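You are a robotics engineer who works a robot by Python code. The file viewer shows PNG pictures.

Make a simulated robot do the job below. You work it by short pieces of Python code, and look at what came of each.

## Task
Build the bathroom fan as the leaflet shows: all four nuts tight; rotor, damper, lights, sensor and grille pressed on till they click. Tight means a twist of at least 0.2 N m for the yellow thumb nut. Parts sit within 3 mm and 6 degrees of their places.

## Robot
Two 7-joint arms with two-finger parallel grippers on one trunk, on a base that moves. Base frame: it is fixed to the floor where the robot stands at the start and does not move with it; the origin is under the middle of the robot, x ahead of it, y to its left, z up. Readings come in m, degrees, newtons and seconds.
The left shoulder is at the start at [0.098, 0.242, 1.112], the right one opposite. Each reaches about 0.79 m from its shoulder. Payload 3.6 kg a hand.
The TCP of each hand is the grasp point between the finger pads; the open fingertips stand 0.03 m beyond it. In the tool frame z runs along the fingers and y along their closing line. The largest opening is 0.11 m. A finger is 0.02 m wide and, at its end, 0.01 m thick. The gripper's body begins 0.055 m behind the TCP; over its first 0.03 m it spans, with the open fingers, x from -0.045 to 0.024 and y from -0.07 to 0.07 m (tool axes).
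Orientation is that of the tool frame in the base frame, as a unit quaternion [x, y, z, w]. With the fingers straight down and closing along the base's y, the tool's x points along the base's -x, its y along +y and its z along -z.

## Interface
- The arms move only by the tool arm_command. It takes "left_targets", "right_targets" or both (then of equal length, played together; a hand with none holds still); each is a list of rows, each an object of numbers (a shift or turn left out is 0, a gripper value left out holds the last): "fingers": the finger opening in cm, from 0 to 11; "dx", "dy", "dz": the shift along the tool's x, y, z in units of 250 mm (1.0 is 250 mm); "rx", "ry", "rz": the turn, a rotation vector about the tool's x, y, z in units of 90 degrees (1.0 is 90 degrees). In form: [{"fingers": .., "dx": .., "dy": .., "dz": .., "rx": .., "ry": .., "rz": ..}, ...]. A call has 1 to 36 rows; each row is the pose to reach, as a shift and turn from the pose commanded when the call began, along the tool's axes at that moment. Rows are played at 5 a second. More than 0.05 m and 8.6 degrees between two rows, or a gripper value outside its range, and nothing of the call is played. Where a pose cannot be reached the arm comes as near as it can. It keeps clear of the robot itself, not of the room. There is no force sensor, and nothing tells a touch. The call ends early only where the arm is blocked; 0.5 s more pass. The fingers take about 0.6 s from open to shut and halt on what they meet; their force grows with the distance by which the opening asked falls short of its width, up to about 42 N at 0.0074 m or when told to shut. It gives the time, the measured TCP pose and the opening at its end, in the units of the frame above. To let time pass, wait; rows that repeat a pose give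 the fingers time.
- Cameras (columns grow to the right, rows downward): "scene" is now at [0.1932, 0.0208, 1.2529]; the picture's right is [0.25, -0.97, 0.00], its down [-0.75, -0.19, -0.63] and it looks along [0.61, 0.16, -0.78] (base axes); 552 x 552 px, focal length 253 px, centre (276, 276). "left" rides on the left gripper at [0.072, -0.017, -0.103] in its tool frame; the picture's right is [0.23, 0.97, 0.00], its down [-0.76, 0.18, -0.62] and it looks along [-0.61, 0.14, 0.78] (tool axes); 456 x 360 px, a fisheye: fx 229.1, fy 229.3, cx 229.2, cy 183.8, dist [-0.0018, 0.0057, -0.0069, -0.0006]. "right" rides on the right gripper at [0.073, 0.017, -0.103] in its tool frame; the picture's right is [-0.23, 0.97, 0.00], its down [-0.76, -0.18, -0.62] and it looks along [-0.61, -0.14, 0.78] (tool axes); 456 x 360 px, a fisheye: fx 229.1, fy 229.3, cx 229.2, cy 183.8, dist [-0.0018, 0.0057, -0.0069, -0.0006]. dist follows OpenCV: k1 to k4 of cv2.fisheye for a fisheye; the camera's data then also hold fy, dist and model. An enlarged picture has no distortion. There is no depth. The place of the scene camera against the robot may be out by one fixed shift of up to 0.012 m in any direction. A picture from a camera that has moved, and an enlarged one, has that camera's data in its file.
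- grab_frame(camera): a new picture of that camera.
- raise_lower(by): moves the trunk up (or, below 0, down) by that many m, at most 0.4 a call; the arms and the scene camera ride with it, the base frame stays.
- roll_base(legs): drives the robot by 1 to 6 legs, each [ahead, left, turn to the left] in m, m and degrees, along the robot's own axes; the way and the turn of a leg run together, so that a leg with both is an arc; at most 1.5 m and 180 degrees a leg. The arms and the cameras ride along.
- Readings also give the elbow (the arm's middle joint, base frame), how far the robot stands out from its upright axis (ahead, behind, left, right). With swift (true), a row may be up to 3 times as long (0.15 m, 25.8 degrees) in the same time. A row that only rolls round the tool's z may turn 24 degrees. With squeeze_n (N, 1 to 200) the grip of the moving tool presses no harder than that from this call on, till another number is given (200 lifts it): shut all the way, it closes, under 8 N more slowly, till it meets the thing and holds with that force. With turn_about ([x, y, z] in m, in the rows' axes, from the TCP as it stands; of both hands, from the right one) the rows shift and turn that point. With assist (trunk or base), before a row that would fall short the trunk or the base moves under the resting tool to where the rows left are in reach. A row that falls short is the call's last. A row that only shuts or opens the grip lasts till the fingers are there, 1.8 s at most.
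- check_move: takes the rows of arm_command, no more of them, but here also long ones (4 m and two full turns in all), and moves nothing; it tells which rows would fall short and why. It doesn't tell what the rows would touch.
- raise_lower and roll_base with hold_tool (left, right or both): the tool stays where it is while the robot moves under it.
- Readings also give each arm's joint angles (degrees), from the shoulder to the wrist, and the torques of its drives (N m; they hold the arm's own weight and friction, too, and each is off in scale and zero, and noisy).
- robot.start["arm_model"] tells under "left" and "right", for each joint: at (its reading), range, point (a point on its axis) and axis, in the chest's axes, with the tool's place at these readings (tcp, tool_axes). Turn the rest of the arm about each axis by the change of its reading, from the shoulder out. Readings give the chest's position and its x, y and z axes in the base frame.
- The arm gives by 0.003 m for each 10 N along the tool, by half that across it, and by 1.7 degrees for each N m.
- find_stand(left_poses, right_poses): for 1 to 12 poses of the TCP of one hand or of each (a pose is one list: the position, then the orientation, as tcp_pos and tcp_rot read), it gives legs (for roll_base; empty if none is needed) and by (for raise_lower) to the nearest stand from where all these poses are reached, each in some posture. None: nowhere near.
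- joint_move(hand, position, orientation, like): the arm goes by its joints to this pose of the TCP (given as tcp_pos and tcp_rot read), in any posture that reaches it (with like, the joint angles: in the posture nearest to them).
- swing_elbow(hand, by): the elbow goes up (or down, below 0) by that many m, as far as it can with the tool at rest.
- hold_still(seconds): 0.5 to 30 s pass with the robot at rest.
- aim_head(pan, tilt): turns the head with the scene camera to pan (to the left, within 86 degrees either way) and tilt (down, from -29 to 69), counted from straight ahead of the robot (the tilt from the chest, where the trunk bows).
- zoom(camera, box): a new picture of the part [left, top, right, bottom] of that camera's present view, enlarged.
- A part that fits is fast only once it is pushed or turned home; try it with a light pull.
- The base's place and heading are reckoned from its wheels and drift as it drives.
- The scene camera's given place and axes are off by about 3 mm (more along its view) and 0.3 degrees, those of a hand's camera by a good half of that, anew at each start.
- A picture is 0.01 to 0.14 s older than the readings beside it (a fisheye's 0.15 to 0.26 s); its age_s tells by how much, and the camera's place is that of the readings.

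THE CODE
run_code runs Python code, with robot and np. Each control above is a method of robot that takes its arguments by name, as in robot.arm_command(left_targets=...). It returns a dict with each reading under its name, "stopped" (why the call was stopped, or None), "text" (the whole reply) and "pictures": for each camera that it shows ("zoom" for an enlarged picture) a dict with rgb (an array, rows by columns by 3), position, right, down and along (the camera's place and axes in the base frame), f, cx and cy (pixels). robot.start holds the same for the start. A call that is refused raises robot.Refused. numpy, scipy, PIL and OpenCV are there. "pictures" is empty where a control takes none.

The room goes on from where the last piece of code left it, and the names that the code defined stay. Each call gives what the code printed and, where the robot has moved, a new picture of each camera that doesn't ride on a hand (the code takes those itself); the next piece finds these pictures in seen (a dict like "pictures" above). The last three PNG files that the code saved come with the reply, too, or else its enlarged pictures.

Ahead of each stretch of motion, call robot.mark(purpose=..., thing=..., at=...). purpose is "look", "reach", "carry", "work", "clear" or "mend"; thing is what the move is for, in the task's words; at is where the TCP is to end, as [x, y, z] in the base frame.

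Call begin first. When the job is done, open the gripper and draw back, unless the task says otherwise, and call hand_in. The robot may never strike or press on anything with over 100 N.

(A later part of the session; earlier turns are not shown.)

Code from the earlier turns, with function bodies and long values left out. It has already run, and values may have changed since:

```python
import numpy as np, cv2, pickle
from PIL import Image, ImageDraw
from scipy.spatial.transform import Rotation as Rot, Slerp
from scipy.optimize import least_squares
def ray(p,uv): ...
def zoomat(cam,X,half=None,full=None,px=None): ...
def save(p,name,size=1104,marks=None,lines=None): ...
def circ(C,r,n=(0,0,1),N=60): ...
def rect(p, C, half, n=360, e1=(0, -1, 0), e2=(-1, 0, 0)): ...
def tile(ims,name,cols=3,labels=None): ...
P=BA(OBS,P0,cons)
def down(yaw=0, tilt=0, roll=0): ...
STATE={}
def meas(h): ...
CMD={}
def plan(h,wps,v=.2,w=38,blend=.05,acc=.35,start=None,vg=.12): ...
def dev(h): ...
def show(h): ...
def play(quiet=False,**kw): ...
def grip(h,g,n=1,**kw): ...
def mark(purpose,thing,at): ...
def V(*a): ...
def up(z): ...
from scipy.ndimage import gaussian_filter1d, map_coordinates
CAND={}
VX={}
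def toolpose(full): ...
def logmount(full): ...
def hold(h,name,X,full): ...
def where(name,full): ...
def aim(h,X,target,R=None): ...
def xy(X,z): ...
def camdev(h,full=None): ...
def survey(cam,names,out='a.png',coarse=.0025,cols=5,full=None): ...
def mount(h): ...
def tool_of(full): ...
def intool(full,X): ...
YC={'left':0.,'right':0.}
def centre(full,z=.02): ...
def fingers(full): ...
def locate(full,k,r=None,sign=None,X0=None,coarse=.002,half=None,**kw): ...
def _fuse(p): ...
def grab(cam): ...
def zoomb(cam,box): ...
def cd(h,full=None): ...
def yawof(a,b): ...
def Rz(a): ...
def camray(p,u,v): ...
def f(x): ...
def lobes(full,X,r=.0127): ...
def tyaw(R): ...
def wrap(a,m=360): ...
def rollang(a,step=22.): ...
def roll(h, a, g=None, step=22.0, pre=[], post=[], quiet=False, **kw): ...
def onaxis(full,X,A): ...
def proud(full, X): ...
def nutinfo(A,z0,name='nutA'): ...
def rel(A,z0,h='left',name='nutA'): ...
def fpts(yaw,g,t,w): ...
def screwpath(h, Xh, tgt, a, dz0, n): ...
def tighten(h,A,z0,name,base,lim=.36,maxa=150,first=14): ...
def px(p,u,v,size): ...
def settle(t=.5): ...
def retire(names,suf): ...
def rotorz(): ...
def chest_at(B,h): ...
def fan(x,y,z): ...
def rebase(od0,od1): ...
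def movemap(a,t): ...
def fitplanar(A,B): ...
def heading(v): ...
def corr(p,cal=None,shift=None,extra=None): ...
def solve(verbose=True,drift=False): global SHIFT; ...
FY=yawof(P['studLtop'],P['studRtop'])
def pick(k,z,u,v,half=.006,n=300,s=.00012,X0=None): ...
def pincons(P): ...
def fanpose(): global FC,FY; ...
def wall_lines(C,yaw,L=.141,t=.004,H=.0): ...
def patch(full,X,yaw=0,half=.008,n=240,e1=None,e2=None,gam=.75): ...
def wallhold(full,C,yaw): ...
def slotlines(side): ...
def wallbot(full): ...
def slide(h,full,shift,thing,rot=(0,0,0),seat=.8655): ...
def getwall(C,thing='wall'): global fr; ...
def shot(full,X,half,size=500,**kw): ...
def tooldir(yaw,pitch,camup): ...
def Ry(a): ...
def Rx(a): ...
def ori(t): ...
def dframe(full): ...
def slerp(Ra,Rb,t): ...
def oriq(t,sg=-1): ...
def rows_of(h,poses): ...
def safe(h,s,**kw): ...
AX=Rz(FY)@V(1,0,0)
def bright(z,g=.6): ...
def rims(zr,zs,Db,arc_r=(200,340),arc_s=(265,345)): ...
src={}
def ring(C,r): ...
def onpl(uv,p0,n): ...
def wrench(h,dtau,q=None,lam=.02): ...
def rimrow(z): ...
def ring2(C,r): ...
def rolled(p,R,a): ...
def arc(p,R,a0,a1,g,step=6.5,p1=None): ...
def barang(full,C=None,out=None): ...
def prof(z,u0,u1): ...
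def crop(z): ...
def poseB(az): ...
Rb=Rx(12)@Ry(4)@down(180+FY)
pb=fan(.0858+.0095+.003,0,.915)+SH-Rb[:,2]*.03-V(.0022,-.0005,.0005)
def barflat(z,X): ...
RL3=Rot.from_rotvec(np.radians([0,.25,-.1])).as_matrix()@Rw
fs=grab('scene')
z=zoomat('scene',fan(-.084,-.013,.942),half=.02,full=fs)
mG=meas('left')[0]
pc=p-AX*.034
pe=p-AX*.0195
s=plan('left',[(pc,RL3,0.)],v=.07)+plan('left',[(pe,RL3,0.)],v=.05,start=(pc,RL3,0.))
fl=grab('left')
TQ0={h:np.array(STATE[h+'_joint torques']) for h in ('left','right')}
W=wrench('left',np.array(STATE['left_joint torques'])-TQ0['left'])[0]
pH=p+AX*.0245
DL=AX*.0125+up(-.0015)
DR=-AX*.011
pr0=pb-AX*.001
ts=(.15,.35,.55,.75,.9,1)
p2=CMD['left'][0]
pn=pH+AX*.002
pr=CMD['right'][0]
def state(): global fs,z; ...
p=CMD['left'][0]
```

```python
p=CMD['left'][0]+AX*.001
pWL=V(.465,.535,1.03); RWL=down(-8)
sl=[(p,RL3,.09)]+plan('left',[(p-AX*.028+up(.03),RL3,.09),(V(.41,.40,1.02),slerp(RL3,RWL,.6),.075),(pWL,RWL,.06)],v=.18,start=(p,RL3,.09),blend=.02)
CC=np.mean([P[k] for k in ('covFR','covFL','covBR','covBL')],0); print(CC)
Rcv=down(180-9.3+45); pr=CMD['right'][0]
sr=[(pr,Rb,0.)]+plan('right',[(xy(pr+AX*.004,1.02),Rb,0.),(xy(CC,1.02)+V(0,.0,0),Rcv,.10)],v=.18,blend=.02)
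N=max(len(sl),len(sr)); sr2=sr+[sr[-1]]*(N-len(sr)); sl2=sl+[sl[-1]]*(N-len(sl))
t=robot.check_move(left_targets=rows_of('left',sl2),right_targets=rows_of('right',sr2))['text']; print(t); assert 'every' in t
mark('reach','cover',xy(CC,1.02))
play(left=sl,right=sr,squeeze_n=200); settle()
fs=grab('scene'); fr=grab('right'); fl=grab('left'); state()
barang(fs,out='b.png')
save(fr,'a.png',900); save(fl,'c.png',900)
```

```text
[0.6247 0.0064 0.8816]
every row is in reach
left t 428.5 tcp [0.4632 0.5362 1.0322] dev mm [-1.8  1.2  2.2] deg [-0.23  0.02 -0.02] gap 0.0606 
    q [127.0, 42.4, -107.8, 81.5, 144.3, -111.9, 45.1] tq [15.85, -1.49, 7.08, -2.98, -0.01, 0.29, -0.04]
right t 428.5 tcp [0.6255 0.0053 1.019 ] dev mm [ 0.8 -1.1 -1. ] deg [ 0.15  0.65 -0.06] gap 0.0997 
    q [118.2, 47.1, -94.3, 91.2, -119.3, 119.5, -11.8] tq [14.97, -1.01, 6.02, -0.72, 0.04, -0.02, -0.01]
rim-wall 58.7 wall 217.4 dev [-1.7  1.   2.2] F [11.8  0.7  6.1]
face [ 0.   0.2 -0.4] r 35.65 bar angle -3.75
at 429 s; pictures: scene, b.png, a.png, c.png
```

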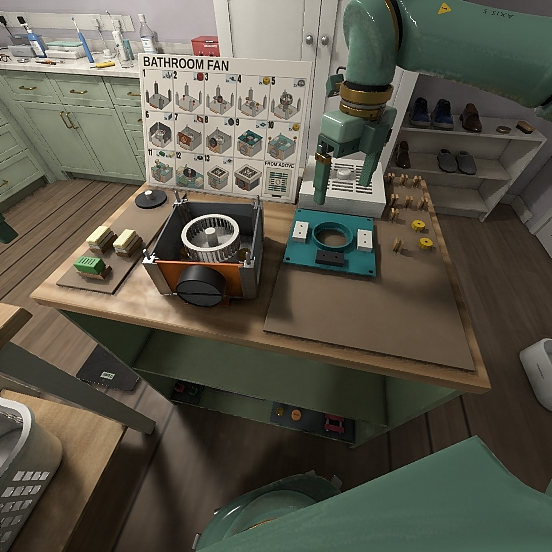

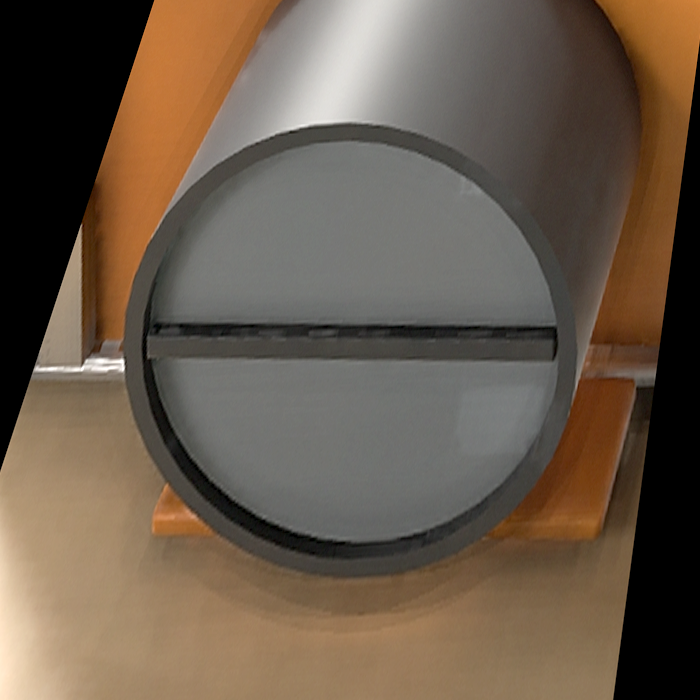

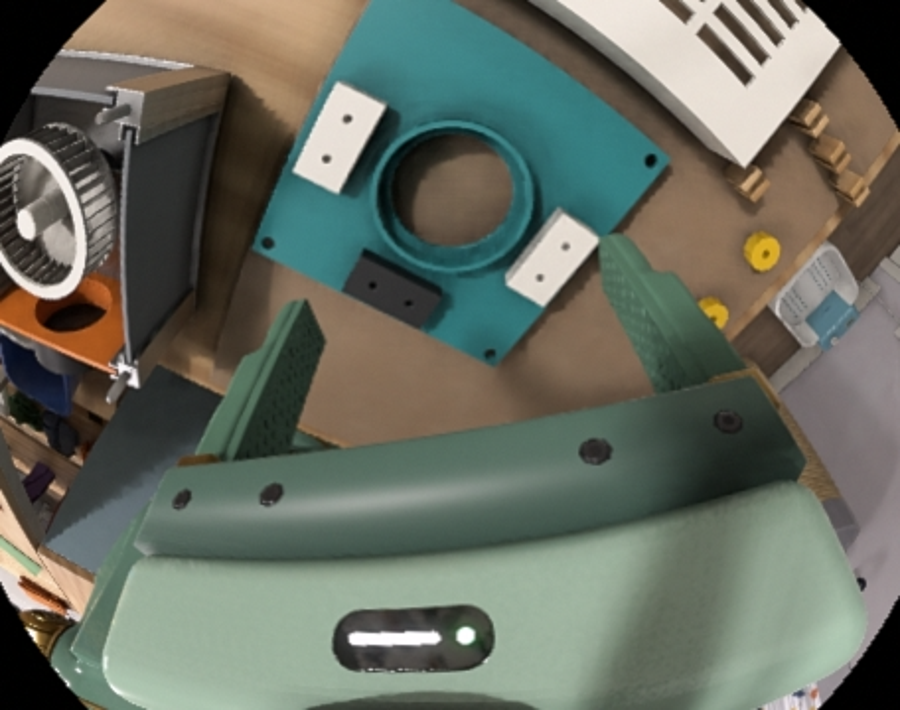

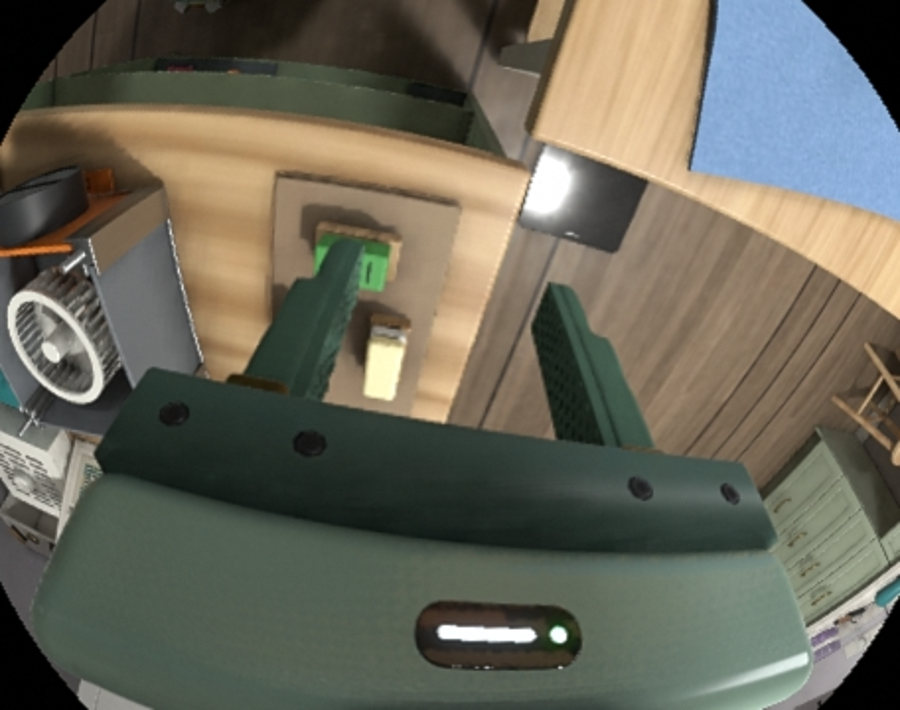

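```python
print(src['solve'])
cov=['covFR','covFL','covBR','covBL','sockL1','sockL2','sockR1','sockR2','sockS1','sockS2']
i1,l1=survey('scene',cov+['FL','FR','BL','BR','nutC','nutD'],out=None,full=fs,coarse=.0035)
i2,l2=survey('right',cov+['FR','BR','nutC','nutD'],out=None,full=fr,coarse=.0035)
tile(i1+i2,'a.png',8,l1+l2)
```

```text
s covFR r4.32 q0.05 [-0.12 -0.16]
s covFL r4.40 q0.04 [ 0.   -0.17]
s covBR r4.41 q0.07 [-0.   -0.18]
s covBL r4.37 q0.06 [-0.04 -0.24]
s sockL1 r2.45 q0.05 [-0.01 -0.19]
s sockL2 r2.47 q0.05 [ 0.04 -0.2 ]
s sockR1 r2.43 q0.06 [-0.15 -0.22]
s sockR2 r2.44 q0.05 [-0.07 -0.21]
s sockS1 r2.40 q0.03 [-0.07 -0.2 ]
s sockS2 r2.36 q0.03 [-0.13 -0.21]
s FL r2.00 q0.04 [ 1.74 -0.36]
s FR r1.46 q0.05 [ 1.57 -0.28]
s BL r1.41 q0.08 [ 1.89 -0.52]
s BR r2.00 q0.06 [ 1.45 -0.58]
s nutC r3.20 q0.05 [-0.11 -0.18]
s nutD r3.19 q0.04 [-0.1 -0.2]
r covFR r4.28 q0.03 [0.93 1.41]
r covFL r4.37 q0.04 [0.78 0.43]
r covBR r4.31 q0.02 [-0.1   1.46]
r sockL1 r2.51 q0.04 [0.5  0.56]
r sockL2 r2.50 q0.04 [0.32 0.58]
r sockR1 r2.45 q0.03 [0.51 1.38]
r sockR2 r2.46 q0.03 [0.35 1.44]
r sockS1 r2.41 q0.02 [0.82 0.81]
r sockS2 r2.40 q0.02 [0.79 0.98]
r FR r1.17 q0.06 [ 3.12 -0.1 ]
r BR r2.00 q0.03 [ 2.1  -0.77]
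r nutC r3.17 q0.04 [0.26 2.33]
r nutD r3.19 q0.05 [-0.18  2.33]
at 429 s; pictures: a.png
```

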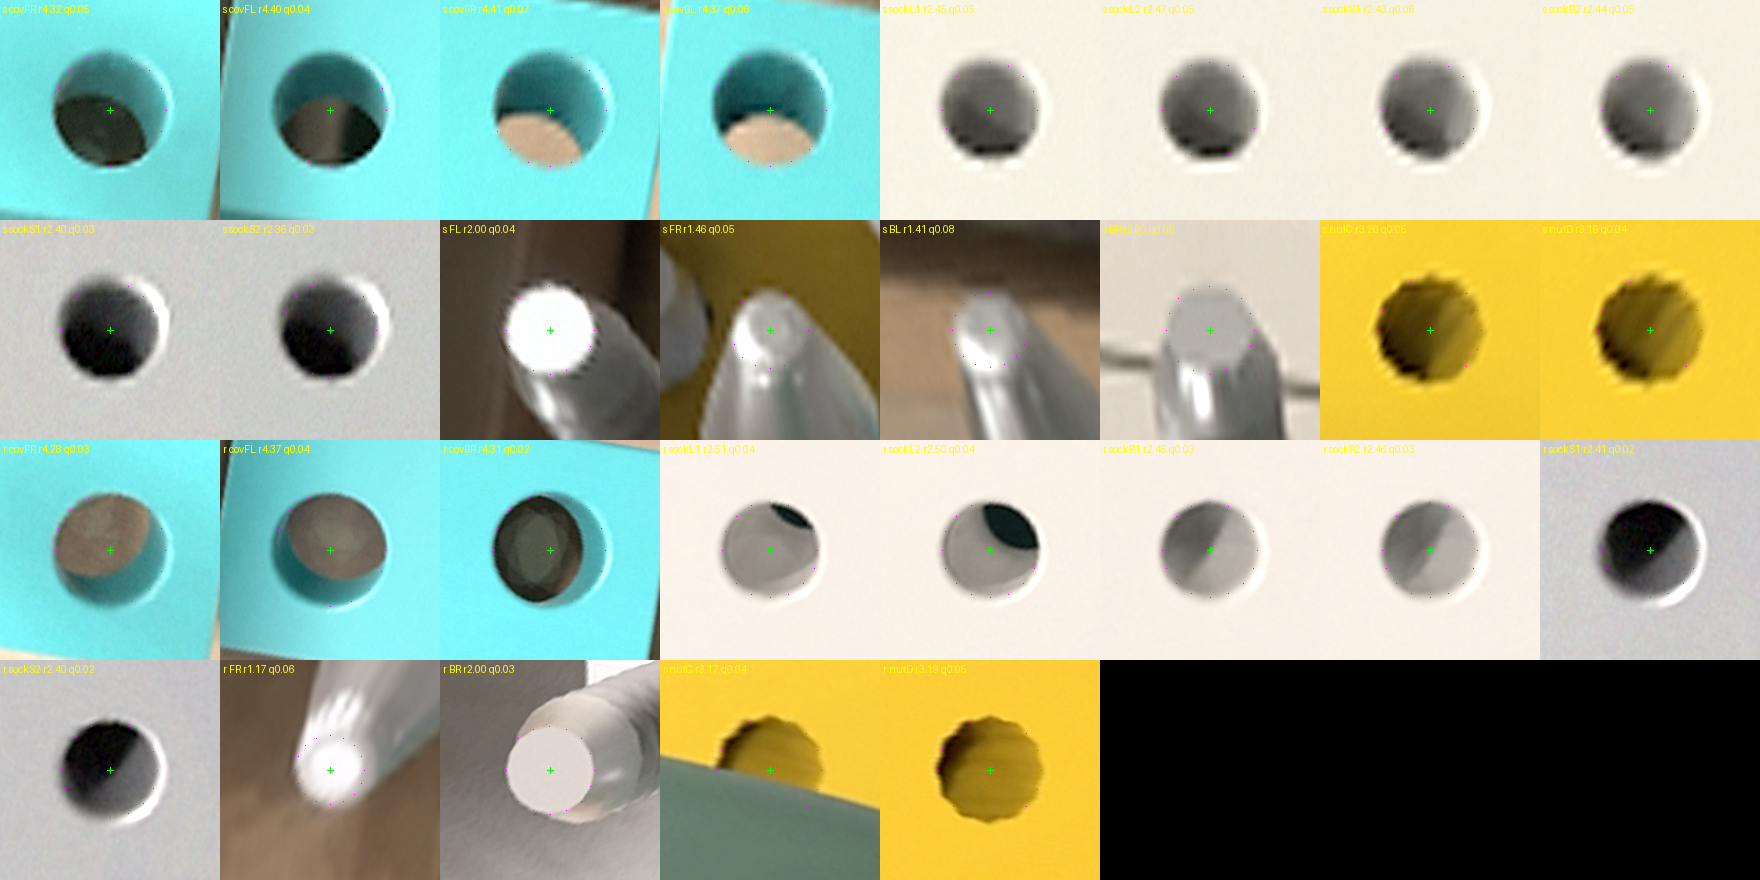

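```python
def fitview(cam,names,sr=.12,st=.0007):
    obs=[CAND[(cam,k)] for k in names]; v=obs[0][1]['view']
    def f(x):
        r=[]
        for k,z,uv,X in obs:
            o,d=ray(corr(z,extra=x),uv); r.append(np.cross(P[k]-o,d)/.00012)
        return np.r_[np.concatenate(r),x[:3]/np.radians(sr),x[3:]/st]
    s=least_squares(f,np.zeros(6),x_scale=1e-3,loss='soft_l1',f_scale=2); VX[v]=s.x
    print('view',cam,np.round(np.degrees(s.x[:3]),2),np.round(s.x[3:]*1000,2),'res',np.round(np.linalg.norm(s.fun[:-6].reshape(-1,3),axis=1)*.12,2))
def seenat(cam,k,zz=None):
    _,z,uv,X=CAND[(cam,k)]; o,d=ray(corr(z),uv); zz=P[k][2] if zz is None else zz
    return o+d*(zz-o[2])/d[2]
PINS=('FL','FR','BR','BL')
def movefan(names,cam='scene',also=()):
    th,t,e=fitplanar([P[k] for k in names],[seenat(cam,k) for k in names]); print('fan turned %.2f'%th,'res',np.abs(e).max().round(2))
    for k in PINS+tuple(also): P[k]=Rz(th)@P[k]+V(t[0],t[1],0)
    fanpose()
fitview('scene',cov+['nutC','nutD'],sr=.03,st=.0003)
movefan(['FL','FR','BR','BL'],also=('duct',)); SH=V(0,0,0)
fitview('right',[k for k in cov if k!='covBL']+['nutD','BR'])
cd('right',fr)
Q=[P[k] for k in ('covFL','covFR','covBR','covBL')]; cy_,ct,e=fitplanar(np.array([[-1,1],[-1,-1],[1,-1],[1,1]])*.081,Q); print('cover',cy_,ct,np.abs(e).max(),np.round(np.array(Q)[:,2],4))
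CC=V(ct[0],ct[1],np.mean(Q,0)[2])
for k in cov[4:]: print(k,np.round(Rz(-cy_)@(P[k]-CC)*1000,2))
zr=zoomat('right',CC+up(.012),half=.06,full=fr); zs=zoomat('scene',CC+up(.012),half=.06,full=fs)
save(zr,'a.png',800,lines=[circ(CC+up(.012),.042),circ(CC,.042)]); save(zs,'b.png',800,lines=[circ(CC+up(.012),.042),circ(CC,.042)])
```

```text
view scene [-0.    0.    0.01] [0.06 0.13 0.01] res [0.04 0.04 0.07 0.02 0.02 0.05 0.06 0.01 0.02 0.06 0.02 0.01]
fan turned -0.08 res 0.09
fan [0.5612 0.2447 0.894 ] -0.4 0.02 0.9698115363178105 0.9737003654031486
view right [-0.07  0.    0.05] [ 0.02 -0.42  1.37] res [0.03 0.05 0.01 0.06 0.06 0.01 0.05 0.04 0.03 0.04 0.02]
  fused tcp [0.6257 0.0047 1.0203] dev [ 0.95 -1.72  0.29] [ 0.22  0.64 -0.12]
cover -9.257648431689345 [0.6247 0.0064] 0.05039748382640319 [0.8816 0.8816 0.8816 0.8816]
sockL1 [-11.99  68.03  12.  ]
sockL2 [12.   68.02 11.99]
sockR1 [-11.97 -67.97  11.99]
sockR2 [ 12.02 -67.98  12.  ]
sockS1 [-68.01  11.96  12.02]
sockS2 [-67.99 -12.04  12.01]
at 429 s; pictures: a.png, b.png
```

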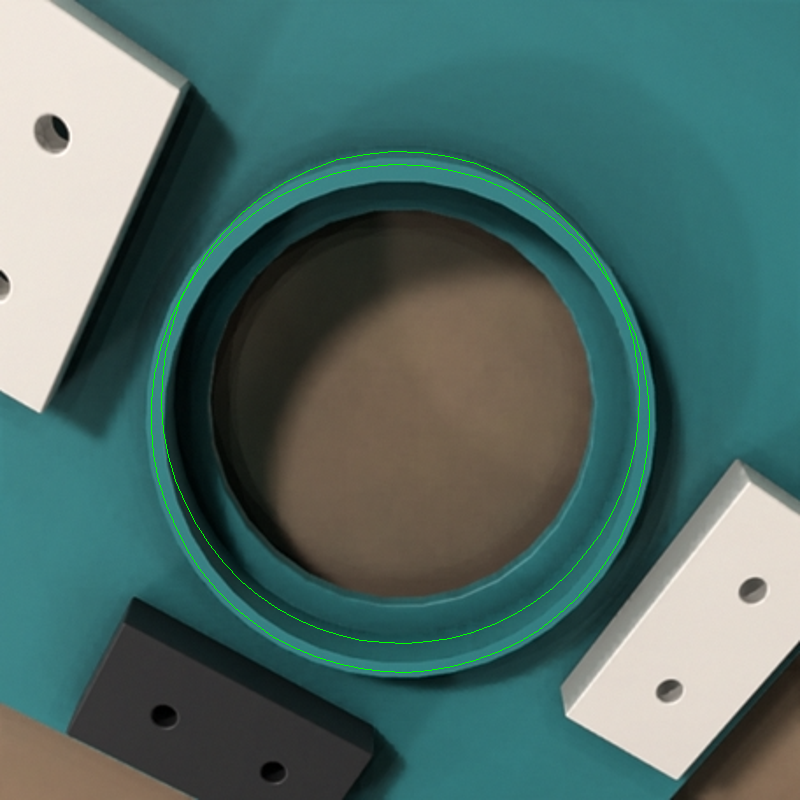

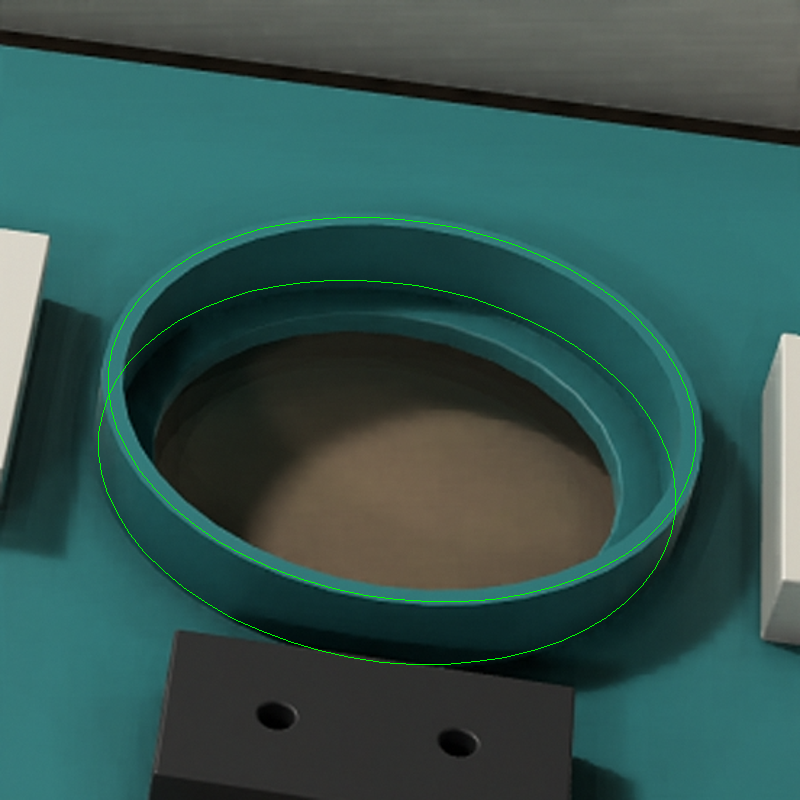

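```python
Rcv=Rot.from_rotvec(np.radians([-.2,-.6,.1])).as_matrix()@down(180+cy_+45)
pg=xy(CC,CC[2]+.0315)-V(.001,-.0012,.0)-Rcv@V(0,YC['right'],0)
mark('reach','cover',pg)
safe('right',plan('right',[(pg+up(.03),Rcv,.10),(pg,Rcv,.10)],v=.12,blend=.02))
grip('right',0.,squeeze_n=35); settle()
fr=grab('right'); fs=grab('scene')
i1,l1=survey('scene',['covFR','covFL','sockS1','sockS2','sockL1','sockR1'],out=None,full=fs)
i2,l2=survey('right',cov,out=None,full=fr); tile(i1+i2,'b.png',8,l1+l2); cd('right',fr)
save(fr,'a.png',900)
```

```text
right t 430.9 tcp [0.6246 0.0073 0.9131] dev mm [ 0.9 -0.3 -0. ] deg [-0.24  0.46  0.05] gap 0.0997 
    q [104.7, 48.5, -94.0, 95.1, -122.8, 106.0, -3.1] tq [14.19, 0.02, 6.66, 0.34, -0.08, -0.14, 0.03]
right t 431.8 tcp [0.6249 0.0076 0.9136] dev mm [1.2 0.  0.5] deg [-0.24  0.46  0.05] gap 0.0856 
    q [104.8, 48.4, -94.1, 94.9, -122.8, 106.1, -3.2] tq [14.25, -1.09, 5.76, -0.82, -0.09, -0.1, -0.09]
s covFR r4.25 q0.04 [-0.25  0.55]
s covFL r4.42 q0.05 [0.29 0.47]
s sockS1 r2.40 q0.05 [0.04 0.42]
s sockS2 r2.36 q0.04 [-0.07  0.44]
s sockL1 r2.50 q0.05 [0.23 0.3 ]
s sockR1 r2.40 q0.05 [-0.21  0.39]
r covFR r4.26 q0.13 [-2.58  2.31]
r covFL r4.39 q0.03 [1.3  1.73]
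r covBR r4.34 q0.03 [-0.04  2.18]
r sockL1 r2.52 q0.04 [1.   1.65]
r sockL2 r2.53 q0.04 [0.86 1.57]
r sockR1 r2.29 q0.04 [0.65 2.45]
r sockR2 r2.49 q0.09 [-1.21  1.18]
r sockS1 r2.39 q0.02 [1.15 2.03]
r sockS2 r2.28 q0.04 [1.16 2.21]
  fused tcp [0.6252 0.008  0.9138] dev [1.53 0.47 0.69] [-0.18  0.44  0.05]
at 432 s; pictures: scene, b.png, a.png
```

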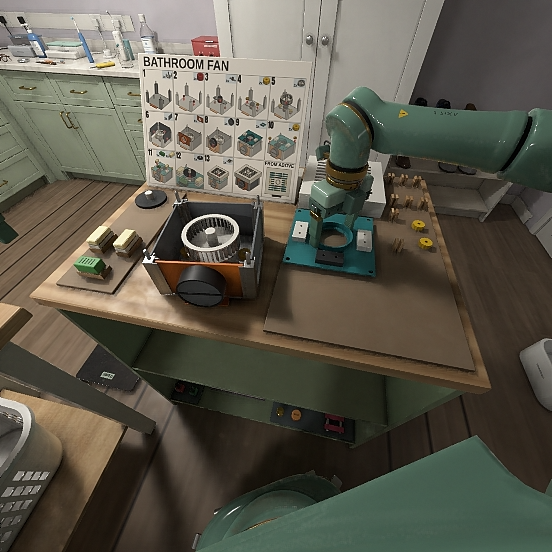

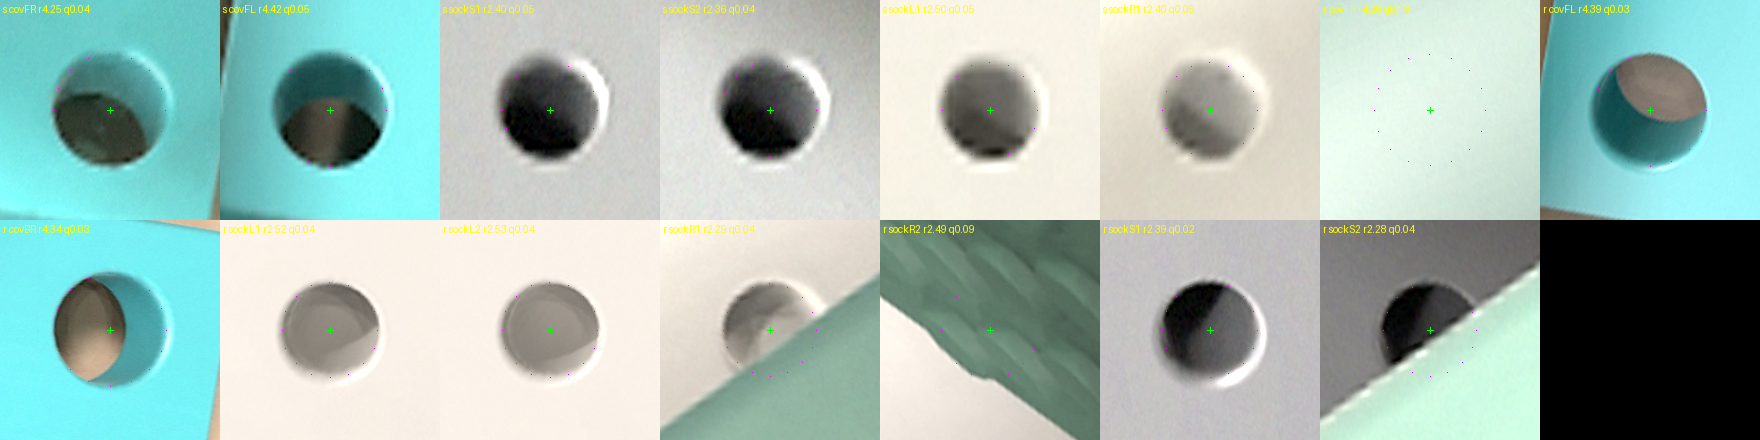

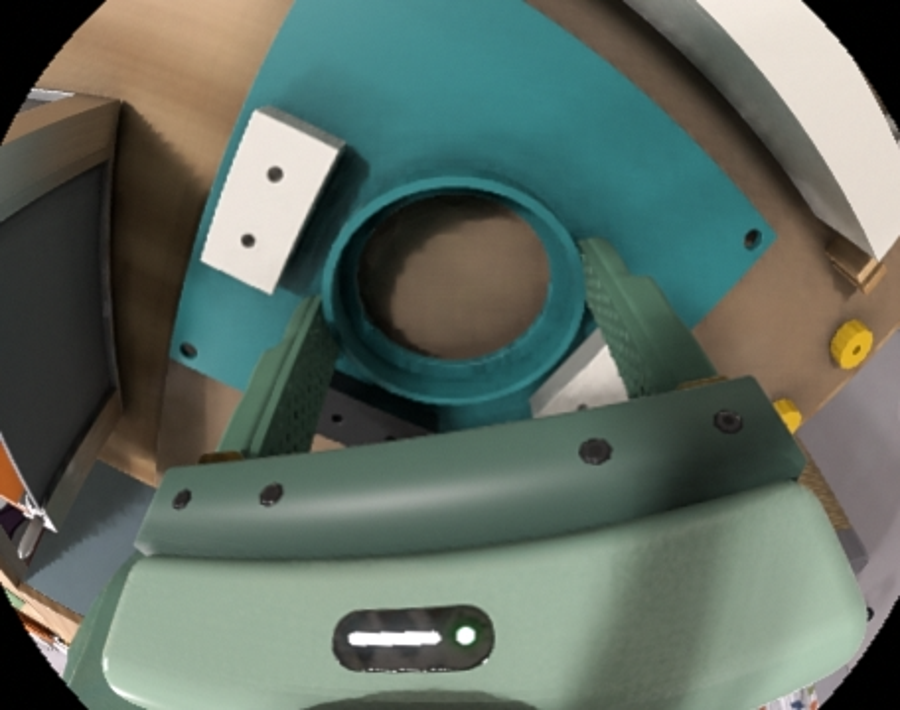

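```python
VX[fs['view']]=np.array([0,0,0,.00006,.00013,0])
nm=['covFR','covFL','sockS1','sockS2','sockL1','sockR1']
th,t,e=fitplanar([P[k] for k in nm],[seenat('scene',k) for k in nm]); print(th,np.abs(e).max())
for k in cov: P[k]=Rz(th)@P[k]+V(t[0],t[1],0)
cy_+=th; CC=np.mean([P[k] for k in cov[:4]],0)
fitview('right',['covFL','covBR','sockL1','sockL2','sockS1']); cd('right',fr)
for k in cov: hold('right',k,P[k],fr)
hold('right','cc',CC,fr)
Rn=Rz(FY-cy_)@CMD['right'][1]
tg=fan(0,0,1.0); ph=aim('right',CC,tg,Rn); p=CMD['right'][0]
mark('carry','cover',ph)
s=plan('right',[(xy(p,ph[2]+.012),CMD['right'][1],0.),(ph+up(.012),Rn,0.),(ph,Rn,0.)],v=.16,blend=.025)
for q in s[:9]: print(np.round(q[0],3))
safe('right',s); settle()
fs=grab('scene'); fr=grab('right'); cd('right',fr)
save(zoomat('scene',fan(-.03,0,.97),half=.13,full=fs),'a.png',1000,marks=[where(k,fr) for k in cov]+[P[k] for k in PINS]); save(fr,'b.png',800)
fl=grab('left'); save(zoomat('left',fan(-.04,.08,.98),half=.06,full=fl),'c.png',700)
```

```text
-0.17670035704572523 0.05545495381133192
view right [-0.05  0.02  0.05] [-0.3  -1.2   0.59] res [0.05 0.05 0.07 0.06 0.04]
  fused tcp [0.6249 0.0067 0.9145] dev [ 1.21 -0.89  1.33] [-0.24  0.46  0.1 ]
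[0.624 0.008 0.92 ]
[0.624 0.008 0.939]
[0.624 0.008 0.968]
[0.624 0.008 0.997]
[0.623 0.008 1.027]
[0.618 0.029 1.043]
[0.61  0.058 1.043]
[0.603 0.086 1.043]
[0.595 0.115 1.043]
right t 435.6 tcp [0.5612 0.2448 1.0316] dev mm [ 1.2 -0.5  0.1] deg [ 0.04  0.47 -0.21] gap 0.0856 
    q [116.9, 8.2, -91.4, 68.0, -117.2, 118.2, -4.4] tq [17.41, 0.89, 6.1, -1.23, 0.15, -0.05, -0.04]
  fused tcp [0.5616 0.2446 1.0316] dev [ 1.52 -0.65  0.06] [-0.07  0.49 -0.17]
at 436 s; pictures: scene, a.png, b.png, c.png
```

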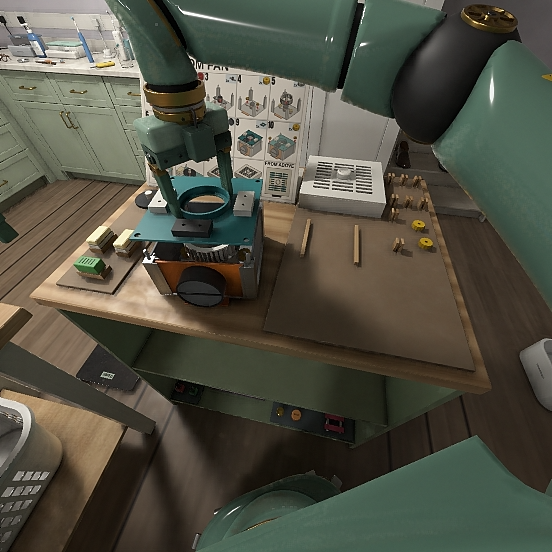

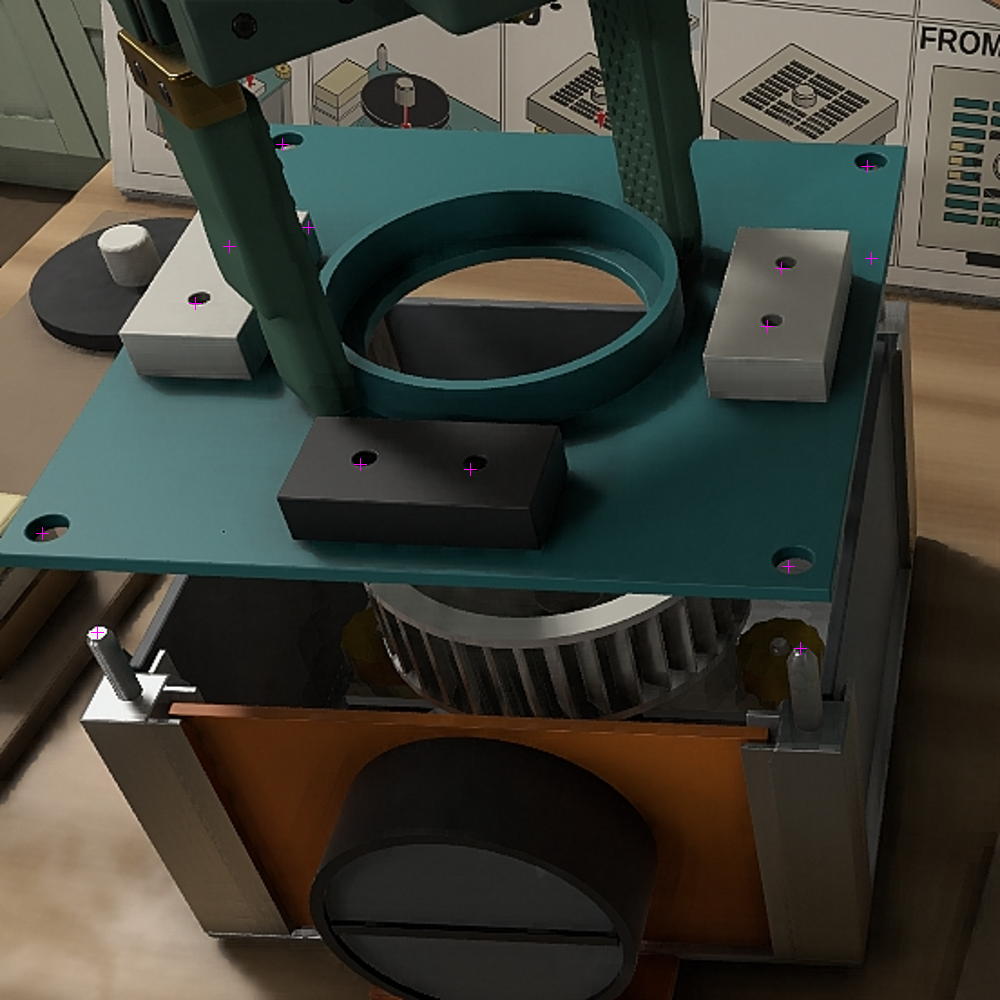

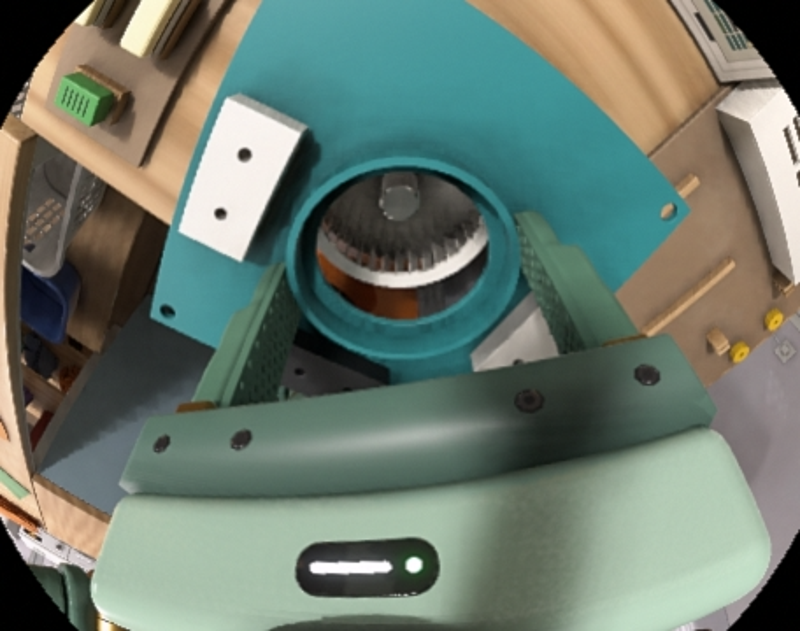

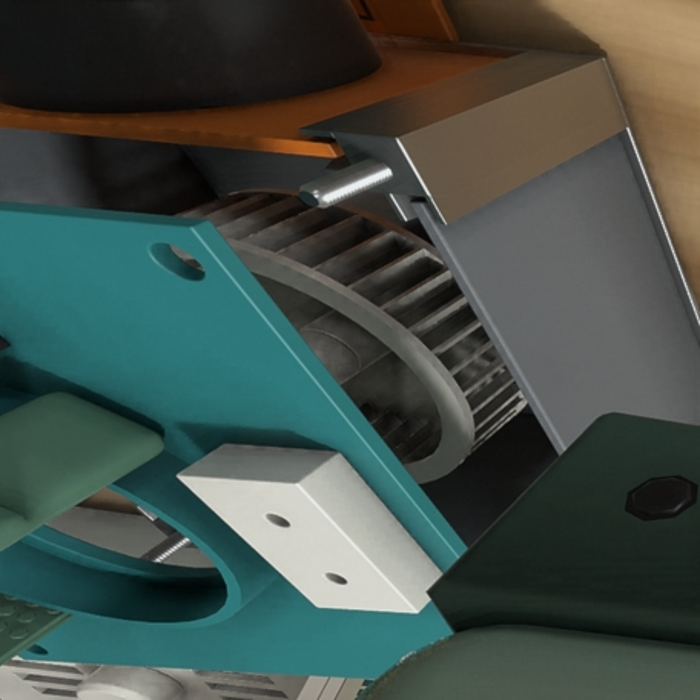

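```python
MODEL={k:Rz(-cy_)@(P[k]-CC) for k in cov}
def fitbody(obs,X0,R0,model,srot=.5,spos=.003):
    def f(x):
        R=Rot.from_rotvec(x[:3]).as_matrix()@R0; r=[]
        for k,z,uv,s in obs:
            o,d=ray(corr(z),uv); r.append(np.cross(X0+x[3:]+R@model[k]-o,d)/s)
        return np.r_[np.concatenate(r),x[:3]/np.radians(srot),x[3:]/spos]
    s=least_squares(f,np.zeros(6),x_scale=1e-3,loss='soft_l1',f_scale=2)
    print('body',np.round(np.degrees(s.x[:3]),2),np.round(s.x[3:]*1000,2),'res',np.round(np.linalg.norm(s.fun[:-6].reshape(-1,3),axis=1),1))
    return X0+s.x[3:],Rot.from_rotvec(s.x[:3]).as_matrix()@R0
for k in cov: P[k]=where(k,fr)
i0,l0=survey('scene',['FL','FR','nutC','nutD'],out=None,full=fs); fitview('scene',['FL','FR','nutC','nutD'],sr=.03,st=.0003)
nm=['covFL','covFR','covBR','sockS1','sockS2','sockR1','sockR2','sockL1']
i1,l1=survey('scene',nm,out=None,full=fs,coarse=.003)
i2,l2=survey('left',['FL','covFL','sockL1','sockL2'],out=None,full=fl,coarse=.004)
tile(i0+i1+i2,'a.png',8,l0+l1+l2)
Xc,Rc_=fitbody([(k,CAND[('scene',k)][1],CAND[('scene',k)][2],.0001) for k in nm],fan(0,0,1.0),Rz(FY),MODEL)
```

```text
s FL r2.00 q0.04 [-0.15 -0.2 ]
s FR r1.39 q0.04 [-0.02 -0.12]
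s nutC r3.20 q0.05 [-0.24 -0.08]
s nutD r3.19 q0.05 [-0.24 -0.12]
view scene [ 0.   -0.01  0.01] [0.04 0.06 0.01] res [0.04 0.07 0.02 0.02]
s covFL r4.64 q0.03 [ 1.78 -0.27]
s covFR r4.33 q0.05 [ 2.   -0.75]
s covBR r4.43 q0.07 [ 2.91 -0.51]
s sockS1 r2.69 q0.03 [ 2.18 -0.23]
s sockS2 r2.28 q0.02 [ 1.93 -0.53]
s sockR1 r2.36 q0.07 [ 2.37 -0.61]
s sockR2 r2.33 q0.08 [ 2.36 -0.66]
s sockL1 r2.52 q0.04 [ 2.01 -0.28]
l FL r2.00 q0.03 [-0.43 -1.1 ]
l covFL r4.41 q0.05 [ 0.91 -2.88]
l sockL1 r2.46 q0.07 [ 1.4  -2.95]
l sockL2 r2.41 q0.07 [ 1.48 -2.89]
body [ 0.18  0.03 -0.22] [ 1.18 -0.7  -0.43] res [0.1 0.2 0.8 1.7 0.6 0.1 0.9 0.8]
at 436 s; pictures: a.png
```

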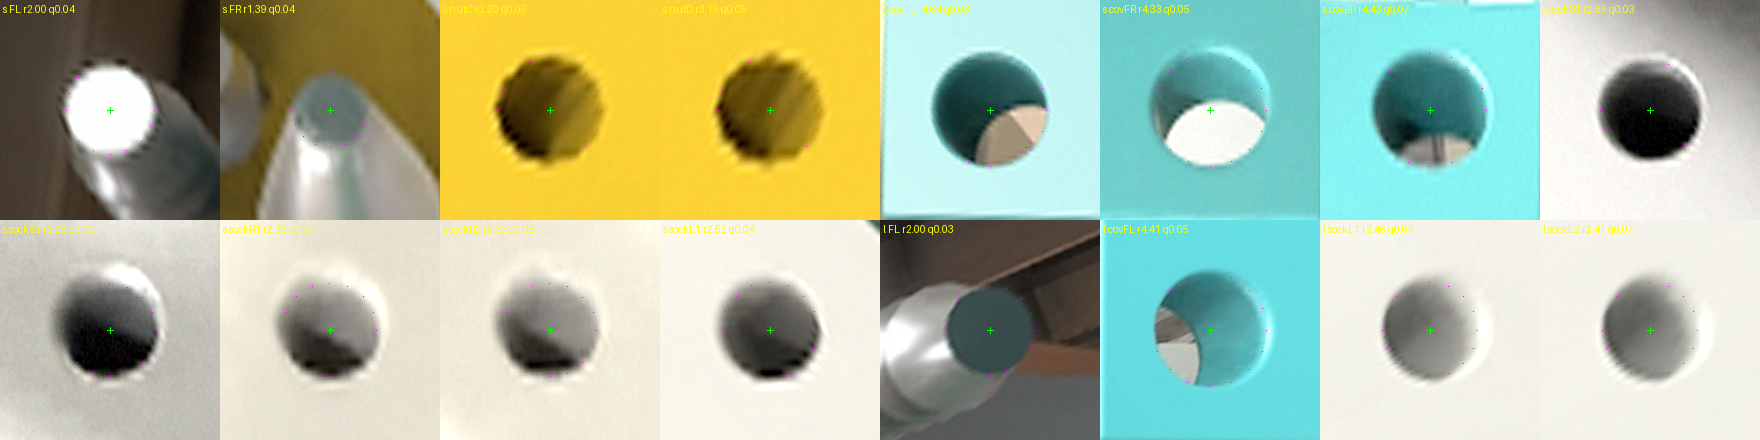

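```python
p,R,g=CMD['right']; Rn=Rz(.2)@Rx(-.1)@R; pc=p+V(-.0011,.0006,0)
T0=np.array(STATE['right_joint torques'])
mark('carry','cover',pc-up(.047))
play(right=[(pc-up(a),Rn,0.) for a in (.003,.010,.018,.024,.029,.034)])
print(wrench('right',np.array(STATE['right_joint torques'])-T0)[:2])
assert dev('right')[0][2]<2.2
play(right=[(pc-up(a),Rn,0.) for a in (.038,.043,.046,.048,.0495)]); 
print(wrench('right',np.array(STATE['right_joint torques'])-T0)[:2])
fs=grab('scene'); save(zoomat('scene',fan(-.03,0,.95),half=.12,full=fs),'a.png',1000)
fl=grab('left'); save(zoomat('left',fan(-.06,.085,.95),half=.04,full=fl),'c.png',700)
```

```text
right t 438.3 tcp [0.5608 0.2452 0.9984] dev mm [ 1.9 -0.7  0.9] deg [-0.03  0.28  0.21] gap 0.0856 
    q [113.2, 9.0, -91.7, 70.7, -118.4, 114.6, -1.4] tq [17.81, 0.92, 6.25, -0.81, 0.03, -0.04, -0.03]
(array([-3.3, -3.1, -1.3]), array([ 0.57, -0.59,  0.01]))
right t 439.5 tcp [0.5599 0.2458 0.9862] dev mm [ 1.  -0.1  4.2] deg [-0.07  0.39  0.1 ] gap 0.0856 
    q [111.1, 9.2, -90.3, 71.4, -120.9, 114.9, -0.9] tq [14.34, -1.14, 4.47, -0.59, 0.18, -0.02, -0.14]
(array([-1.3,  3.5, -7.4]), array([-0.64, -0.07,  0.11]))
at 440 s; pictures: scene, a.png, c.png
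```

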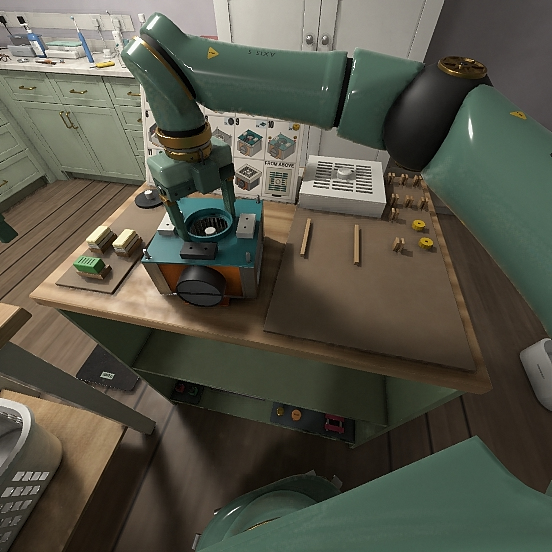

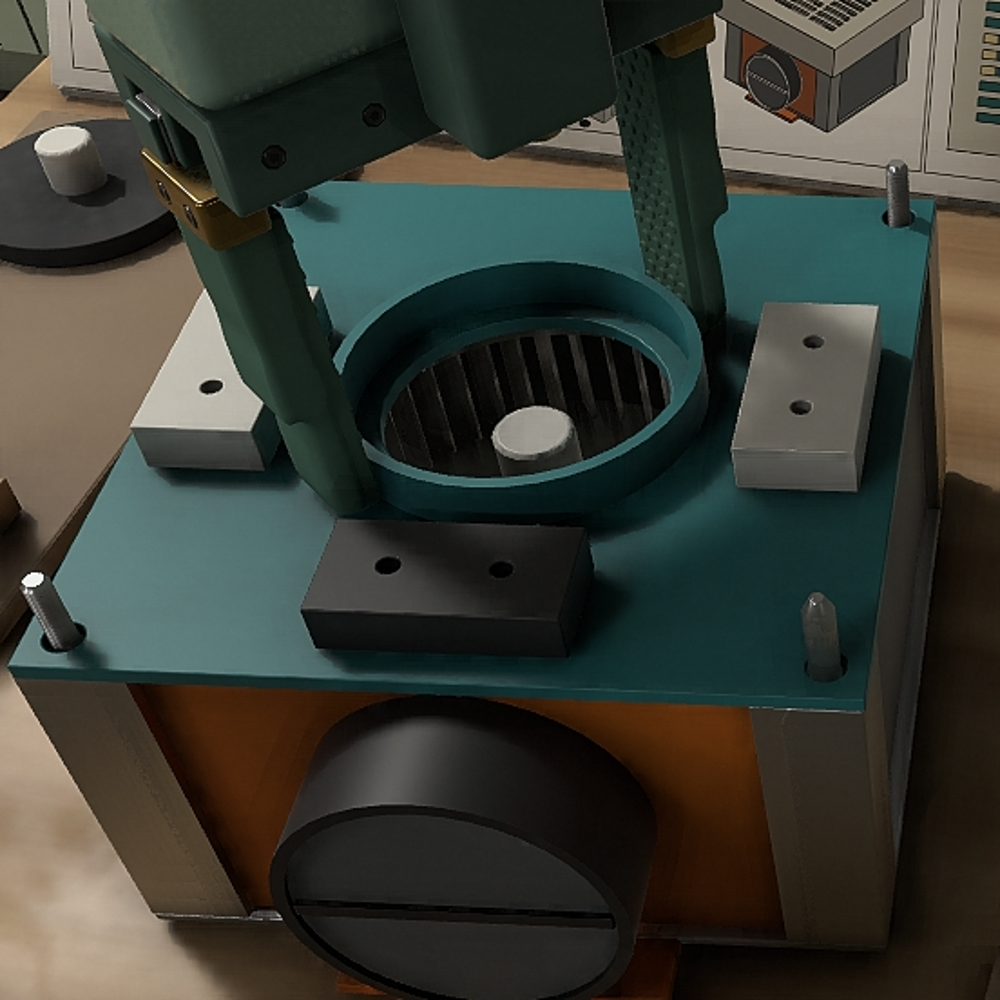

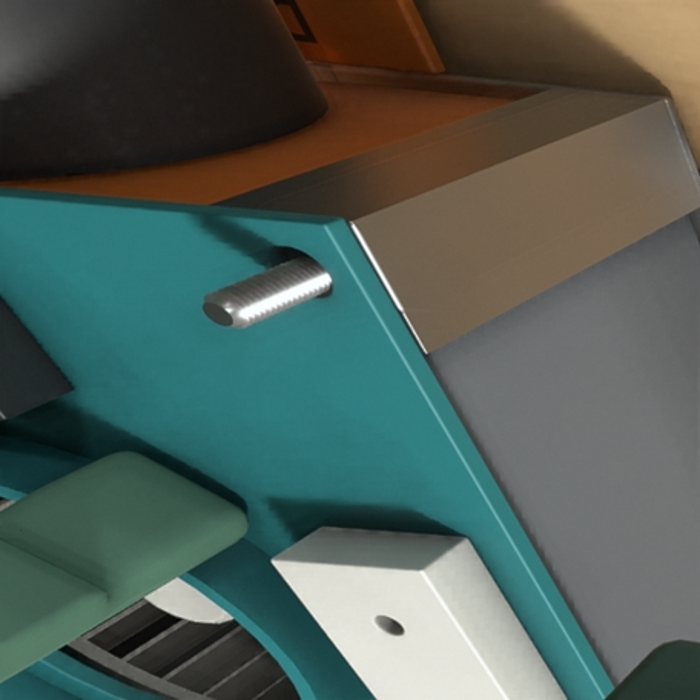

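```python
for k in ('nutC','nutD'): print(k,P[k],lobes(fs,P[k]))
M_=(P['nutC']+P['nutD'])/2
z=zoomat('scene',M_,half=.075,full=fs); save(z,'a.png',900,lines=[circ(xy(P[k],.873),.030) for k in ('nutC','nutD')])
Image.fromarray(rect(z,xy(M_,.875),.075,750)).save('b.png')
```

```text
nutC [ 0.6228 -0.1953  0.8818] (np.float64(-2.2816976837601426), np.float64(0.29696164391450697), np.float64(0.0126))
nutD [ 0.6841 -0.1992  0.8818] (np.float64(-1.8287822249516552), np.float64(0.2869344679011371), np.float64(0.0126))
at 440 s; pictures: a.png, b.png
```

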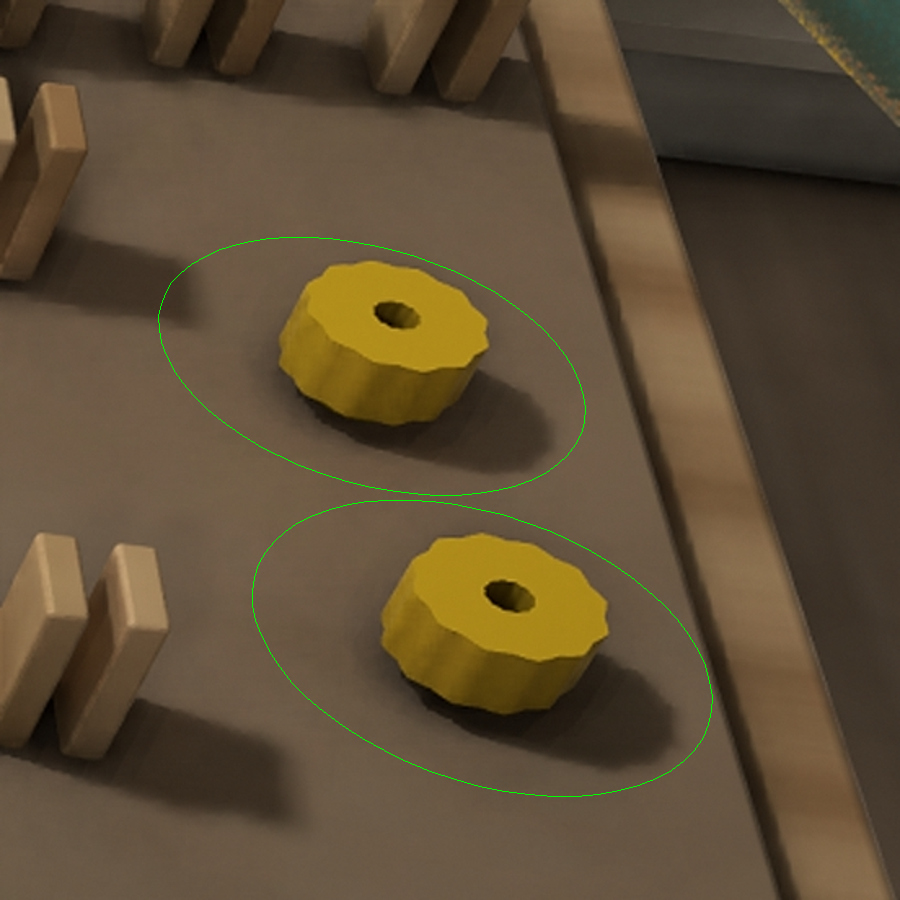

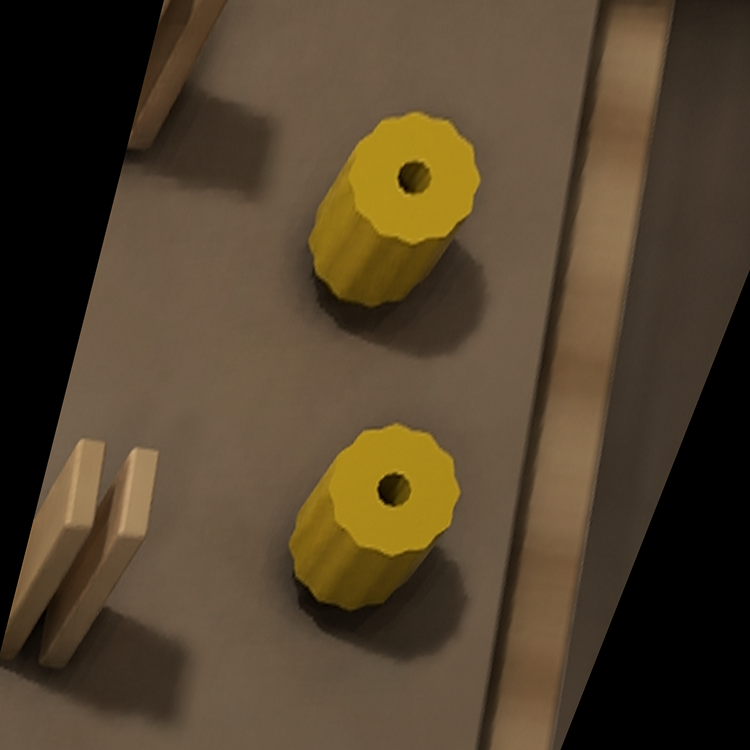

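```python
p,R,g=CMD['right']; p=p+up(.003)
RCOR=Rot.from_rotvec(np.radians([.0,-.45,0])).as_matrix()
def rdown(yaw): return RCOR@down(yaw)
Rn=rdown(12.7); N=P['nutC']; offR=V(.001,-.0005,.0005)
pg=N+up(.0215)-offR-Rn@V(0,YC['right'],0)
mark('reach','yellow thumb nut',pg)
wr=[(p+up(.035),R,.10),(V(.60,.03,1.03),rdown(295),.06),(pg+up(.06),Rn,.036),(pg+up(.017),Rn,.036)]
s=[(p,R,.10)]+plan('right',wr,v=.22,w=40,blend=.025,start=(p,R,.10)); print(len(s))
safe('right',s,squeeze_n=200); settle()
fr=grab('right'); fs=grab('scene'); cd('right',fr)
Xn,im=locate(fr,'nutC',coarse=.003); print('centre',centre(fr),'nut-centre',(Xn-centre(fr))*1000,lobes(fr,Xn),tyaw(tool_of(fr)[1]))
save(zoomat('right',N,half=.04,full=fr),'a.png',600,lines=fingers(fr))
```

```text
25
right hand would fall short: row 22, 23, 24, 25 (row 22: joint 3, 7 at its end (1 is at the shoulder); short by 0.007 m and 3.0 degrees; another posture of the arm reaches the last pose; with assist the robot looks for a place from which the rows are in reach)
Traceback (most recent call last):
  File "code181", line 9, in <module>
    safe('right',s,squeeze_n=200); settle()
    ~~~~^^^^^^^^^^^^^^^^^^^^^^^^^
RuntimeError: not in reach
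at 440 s; pictures: scene
```

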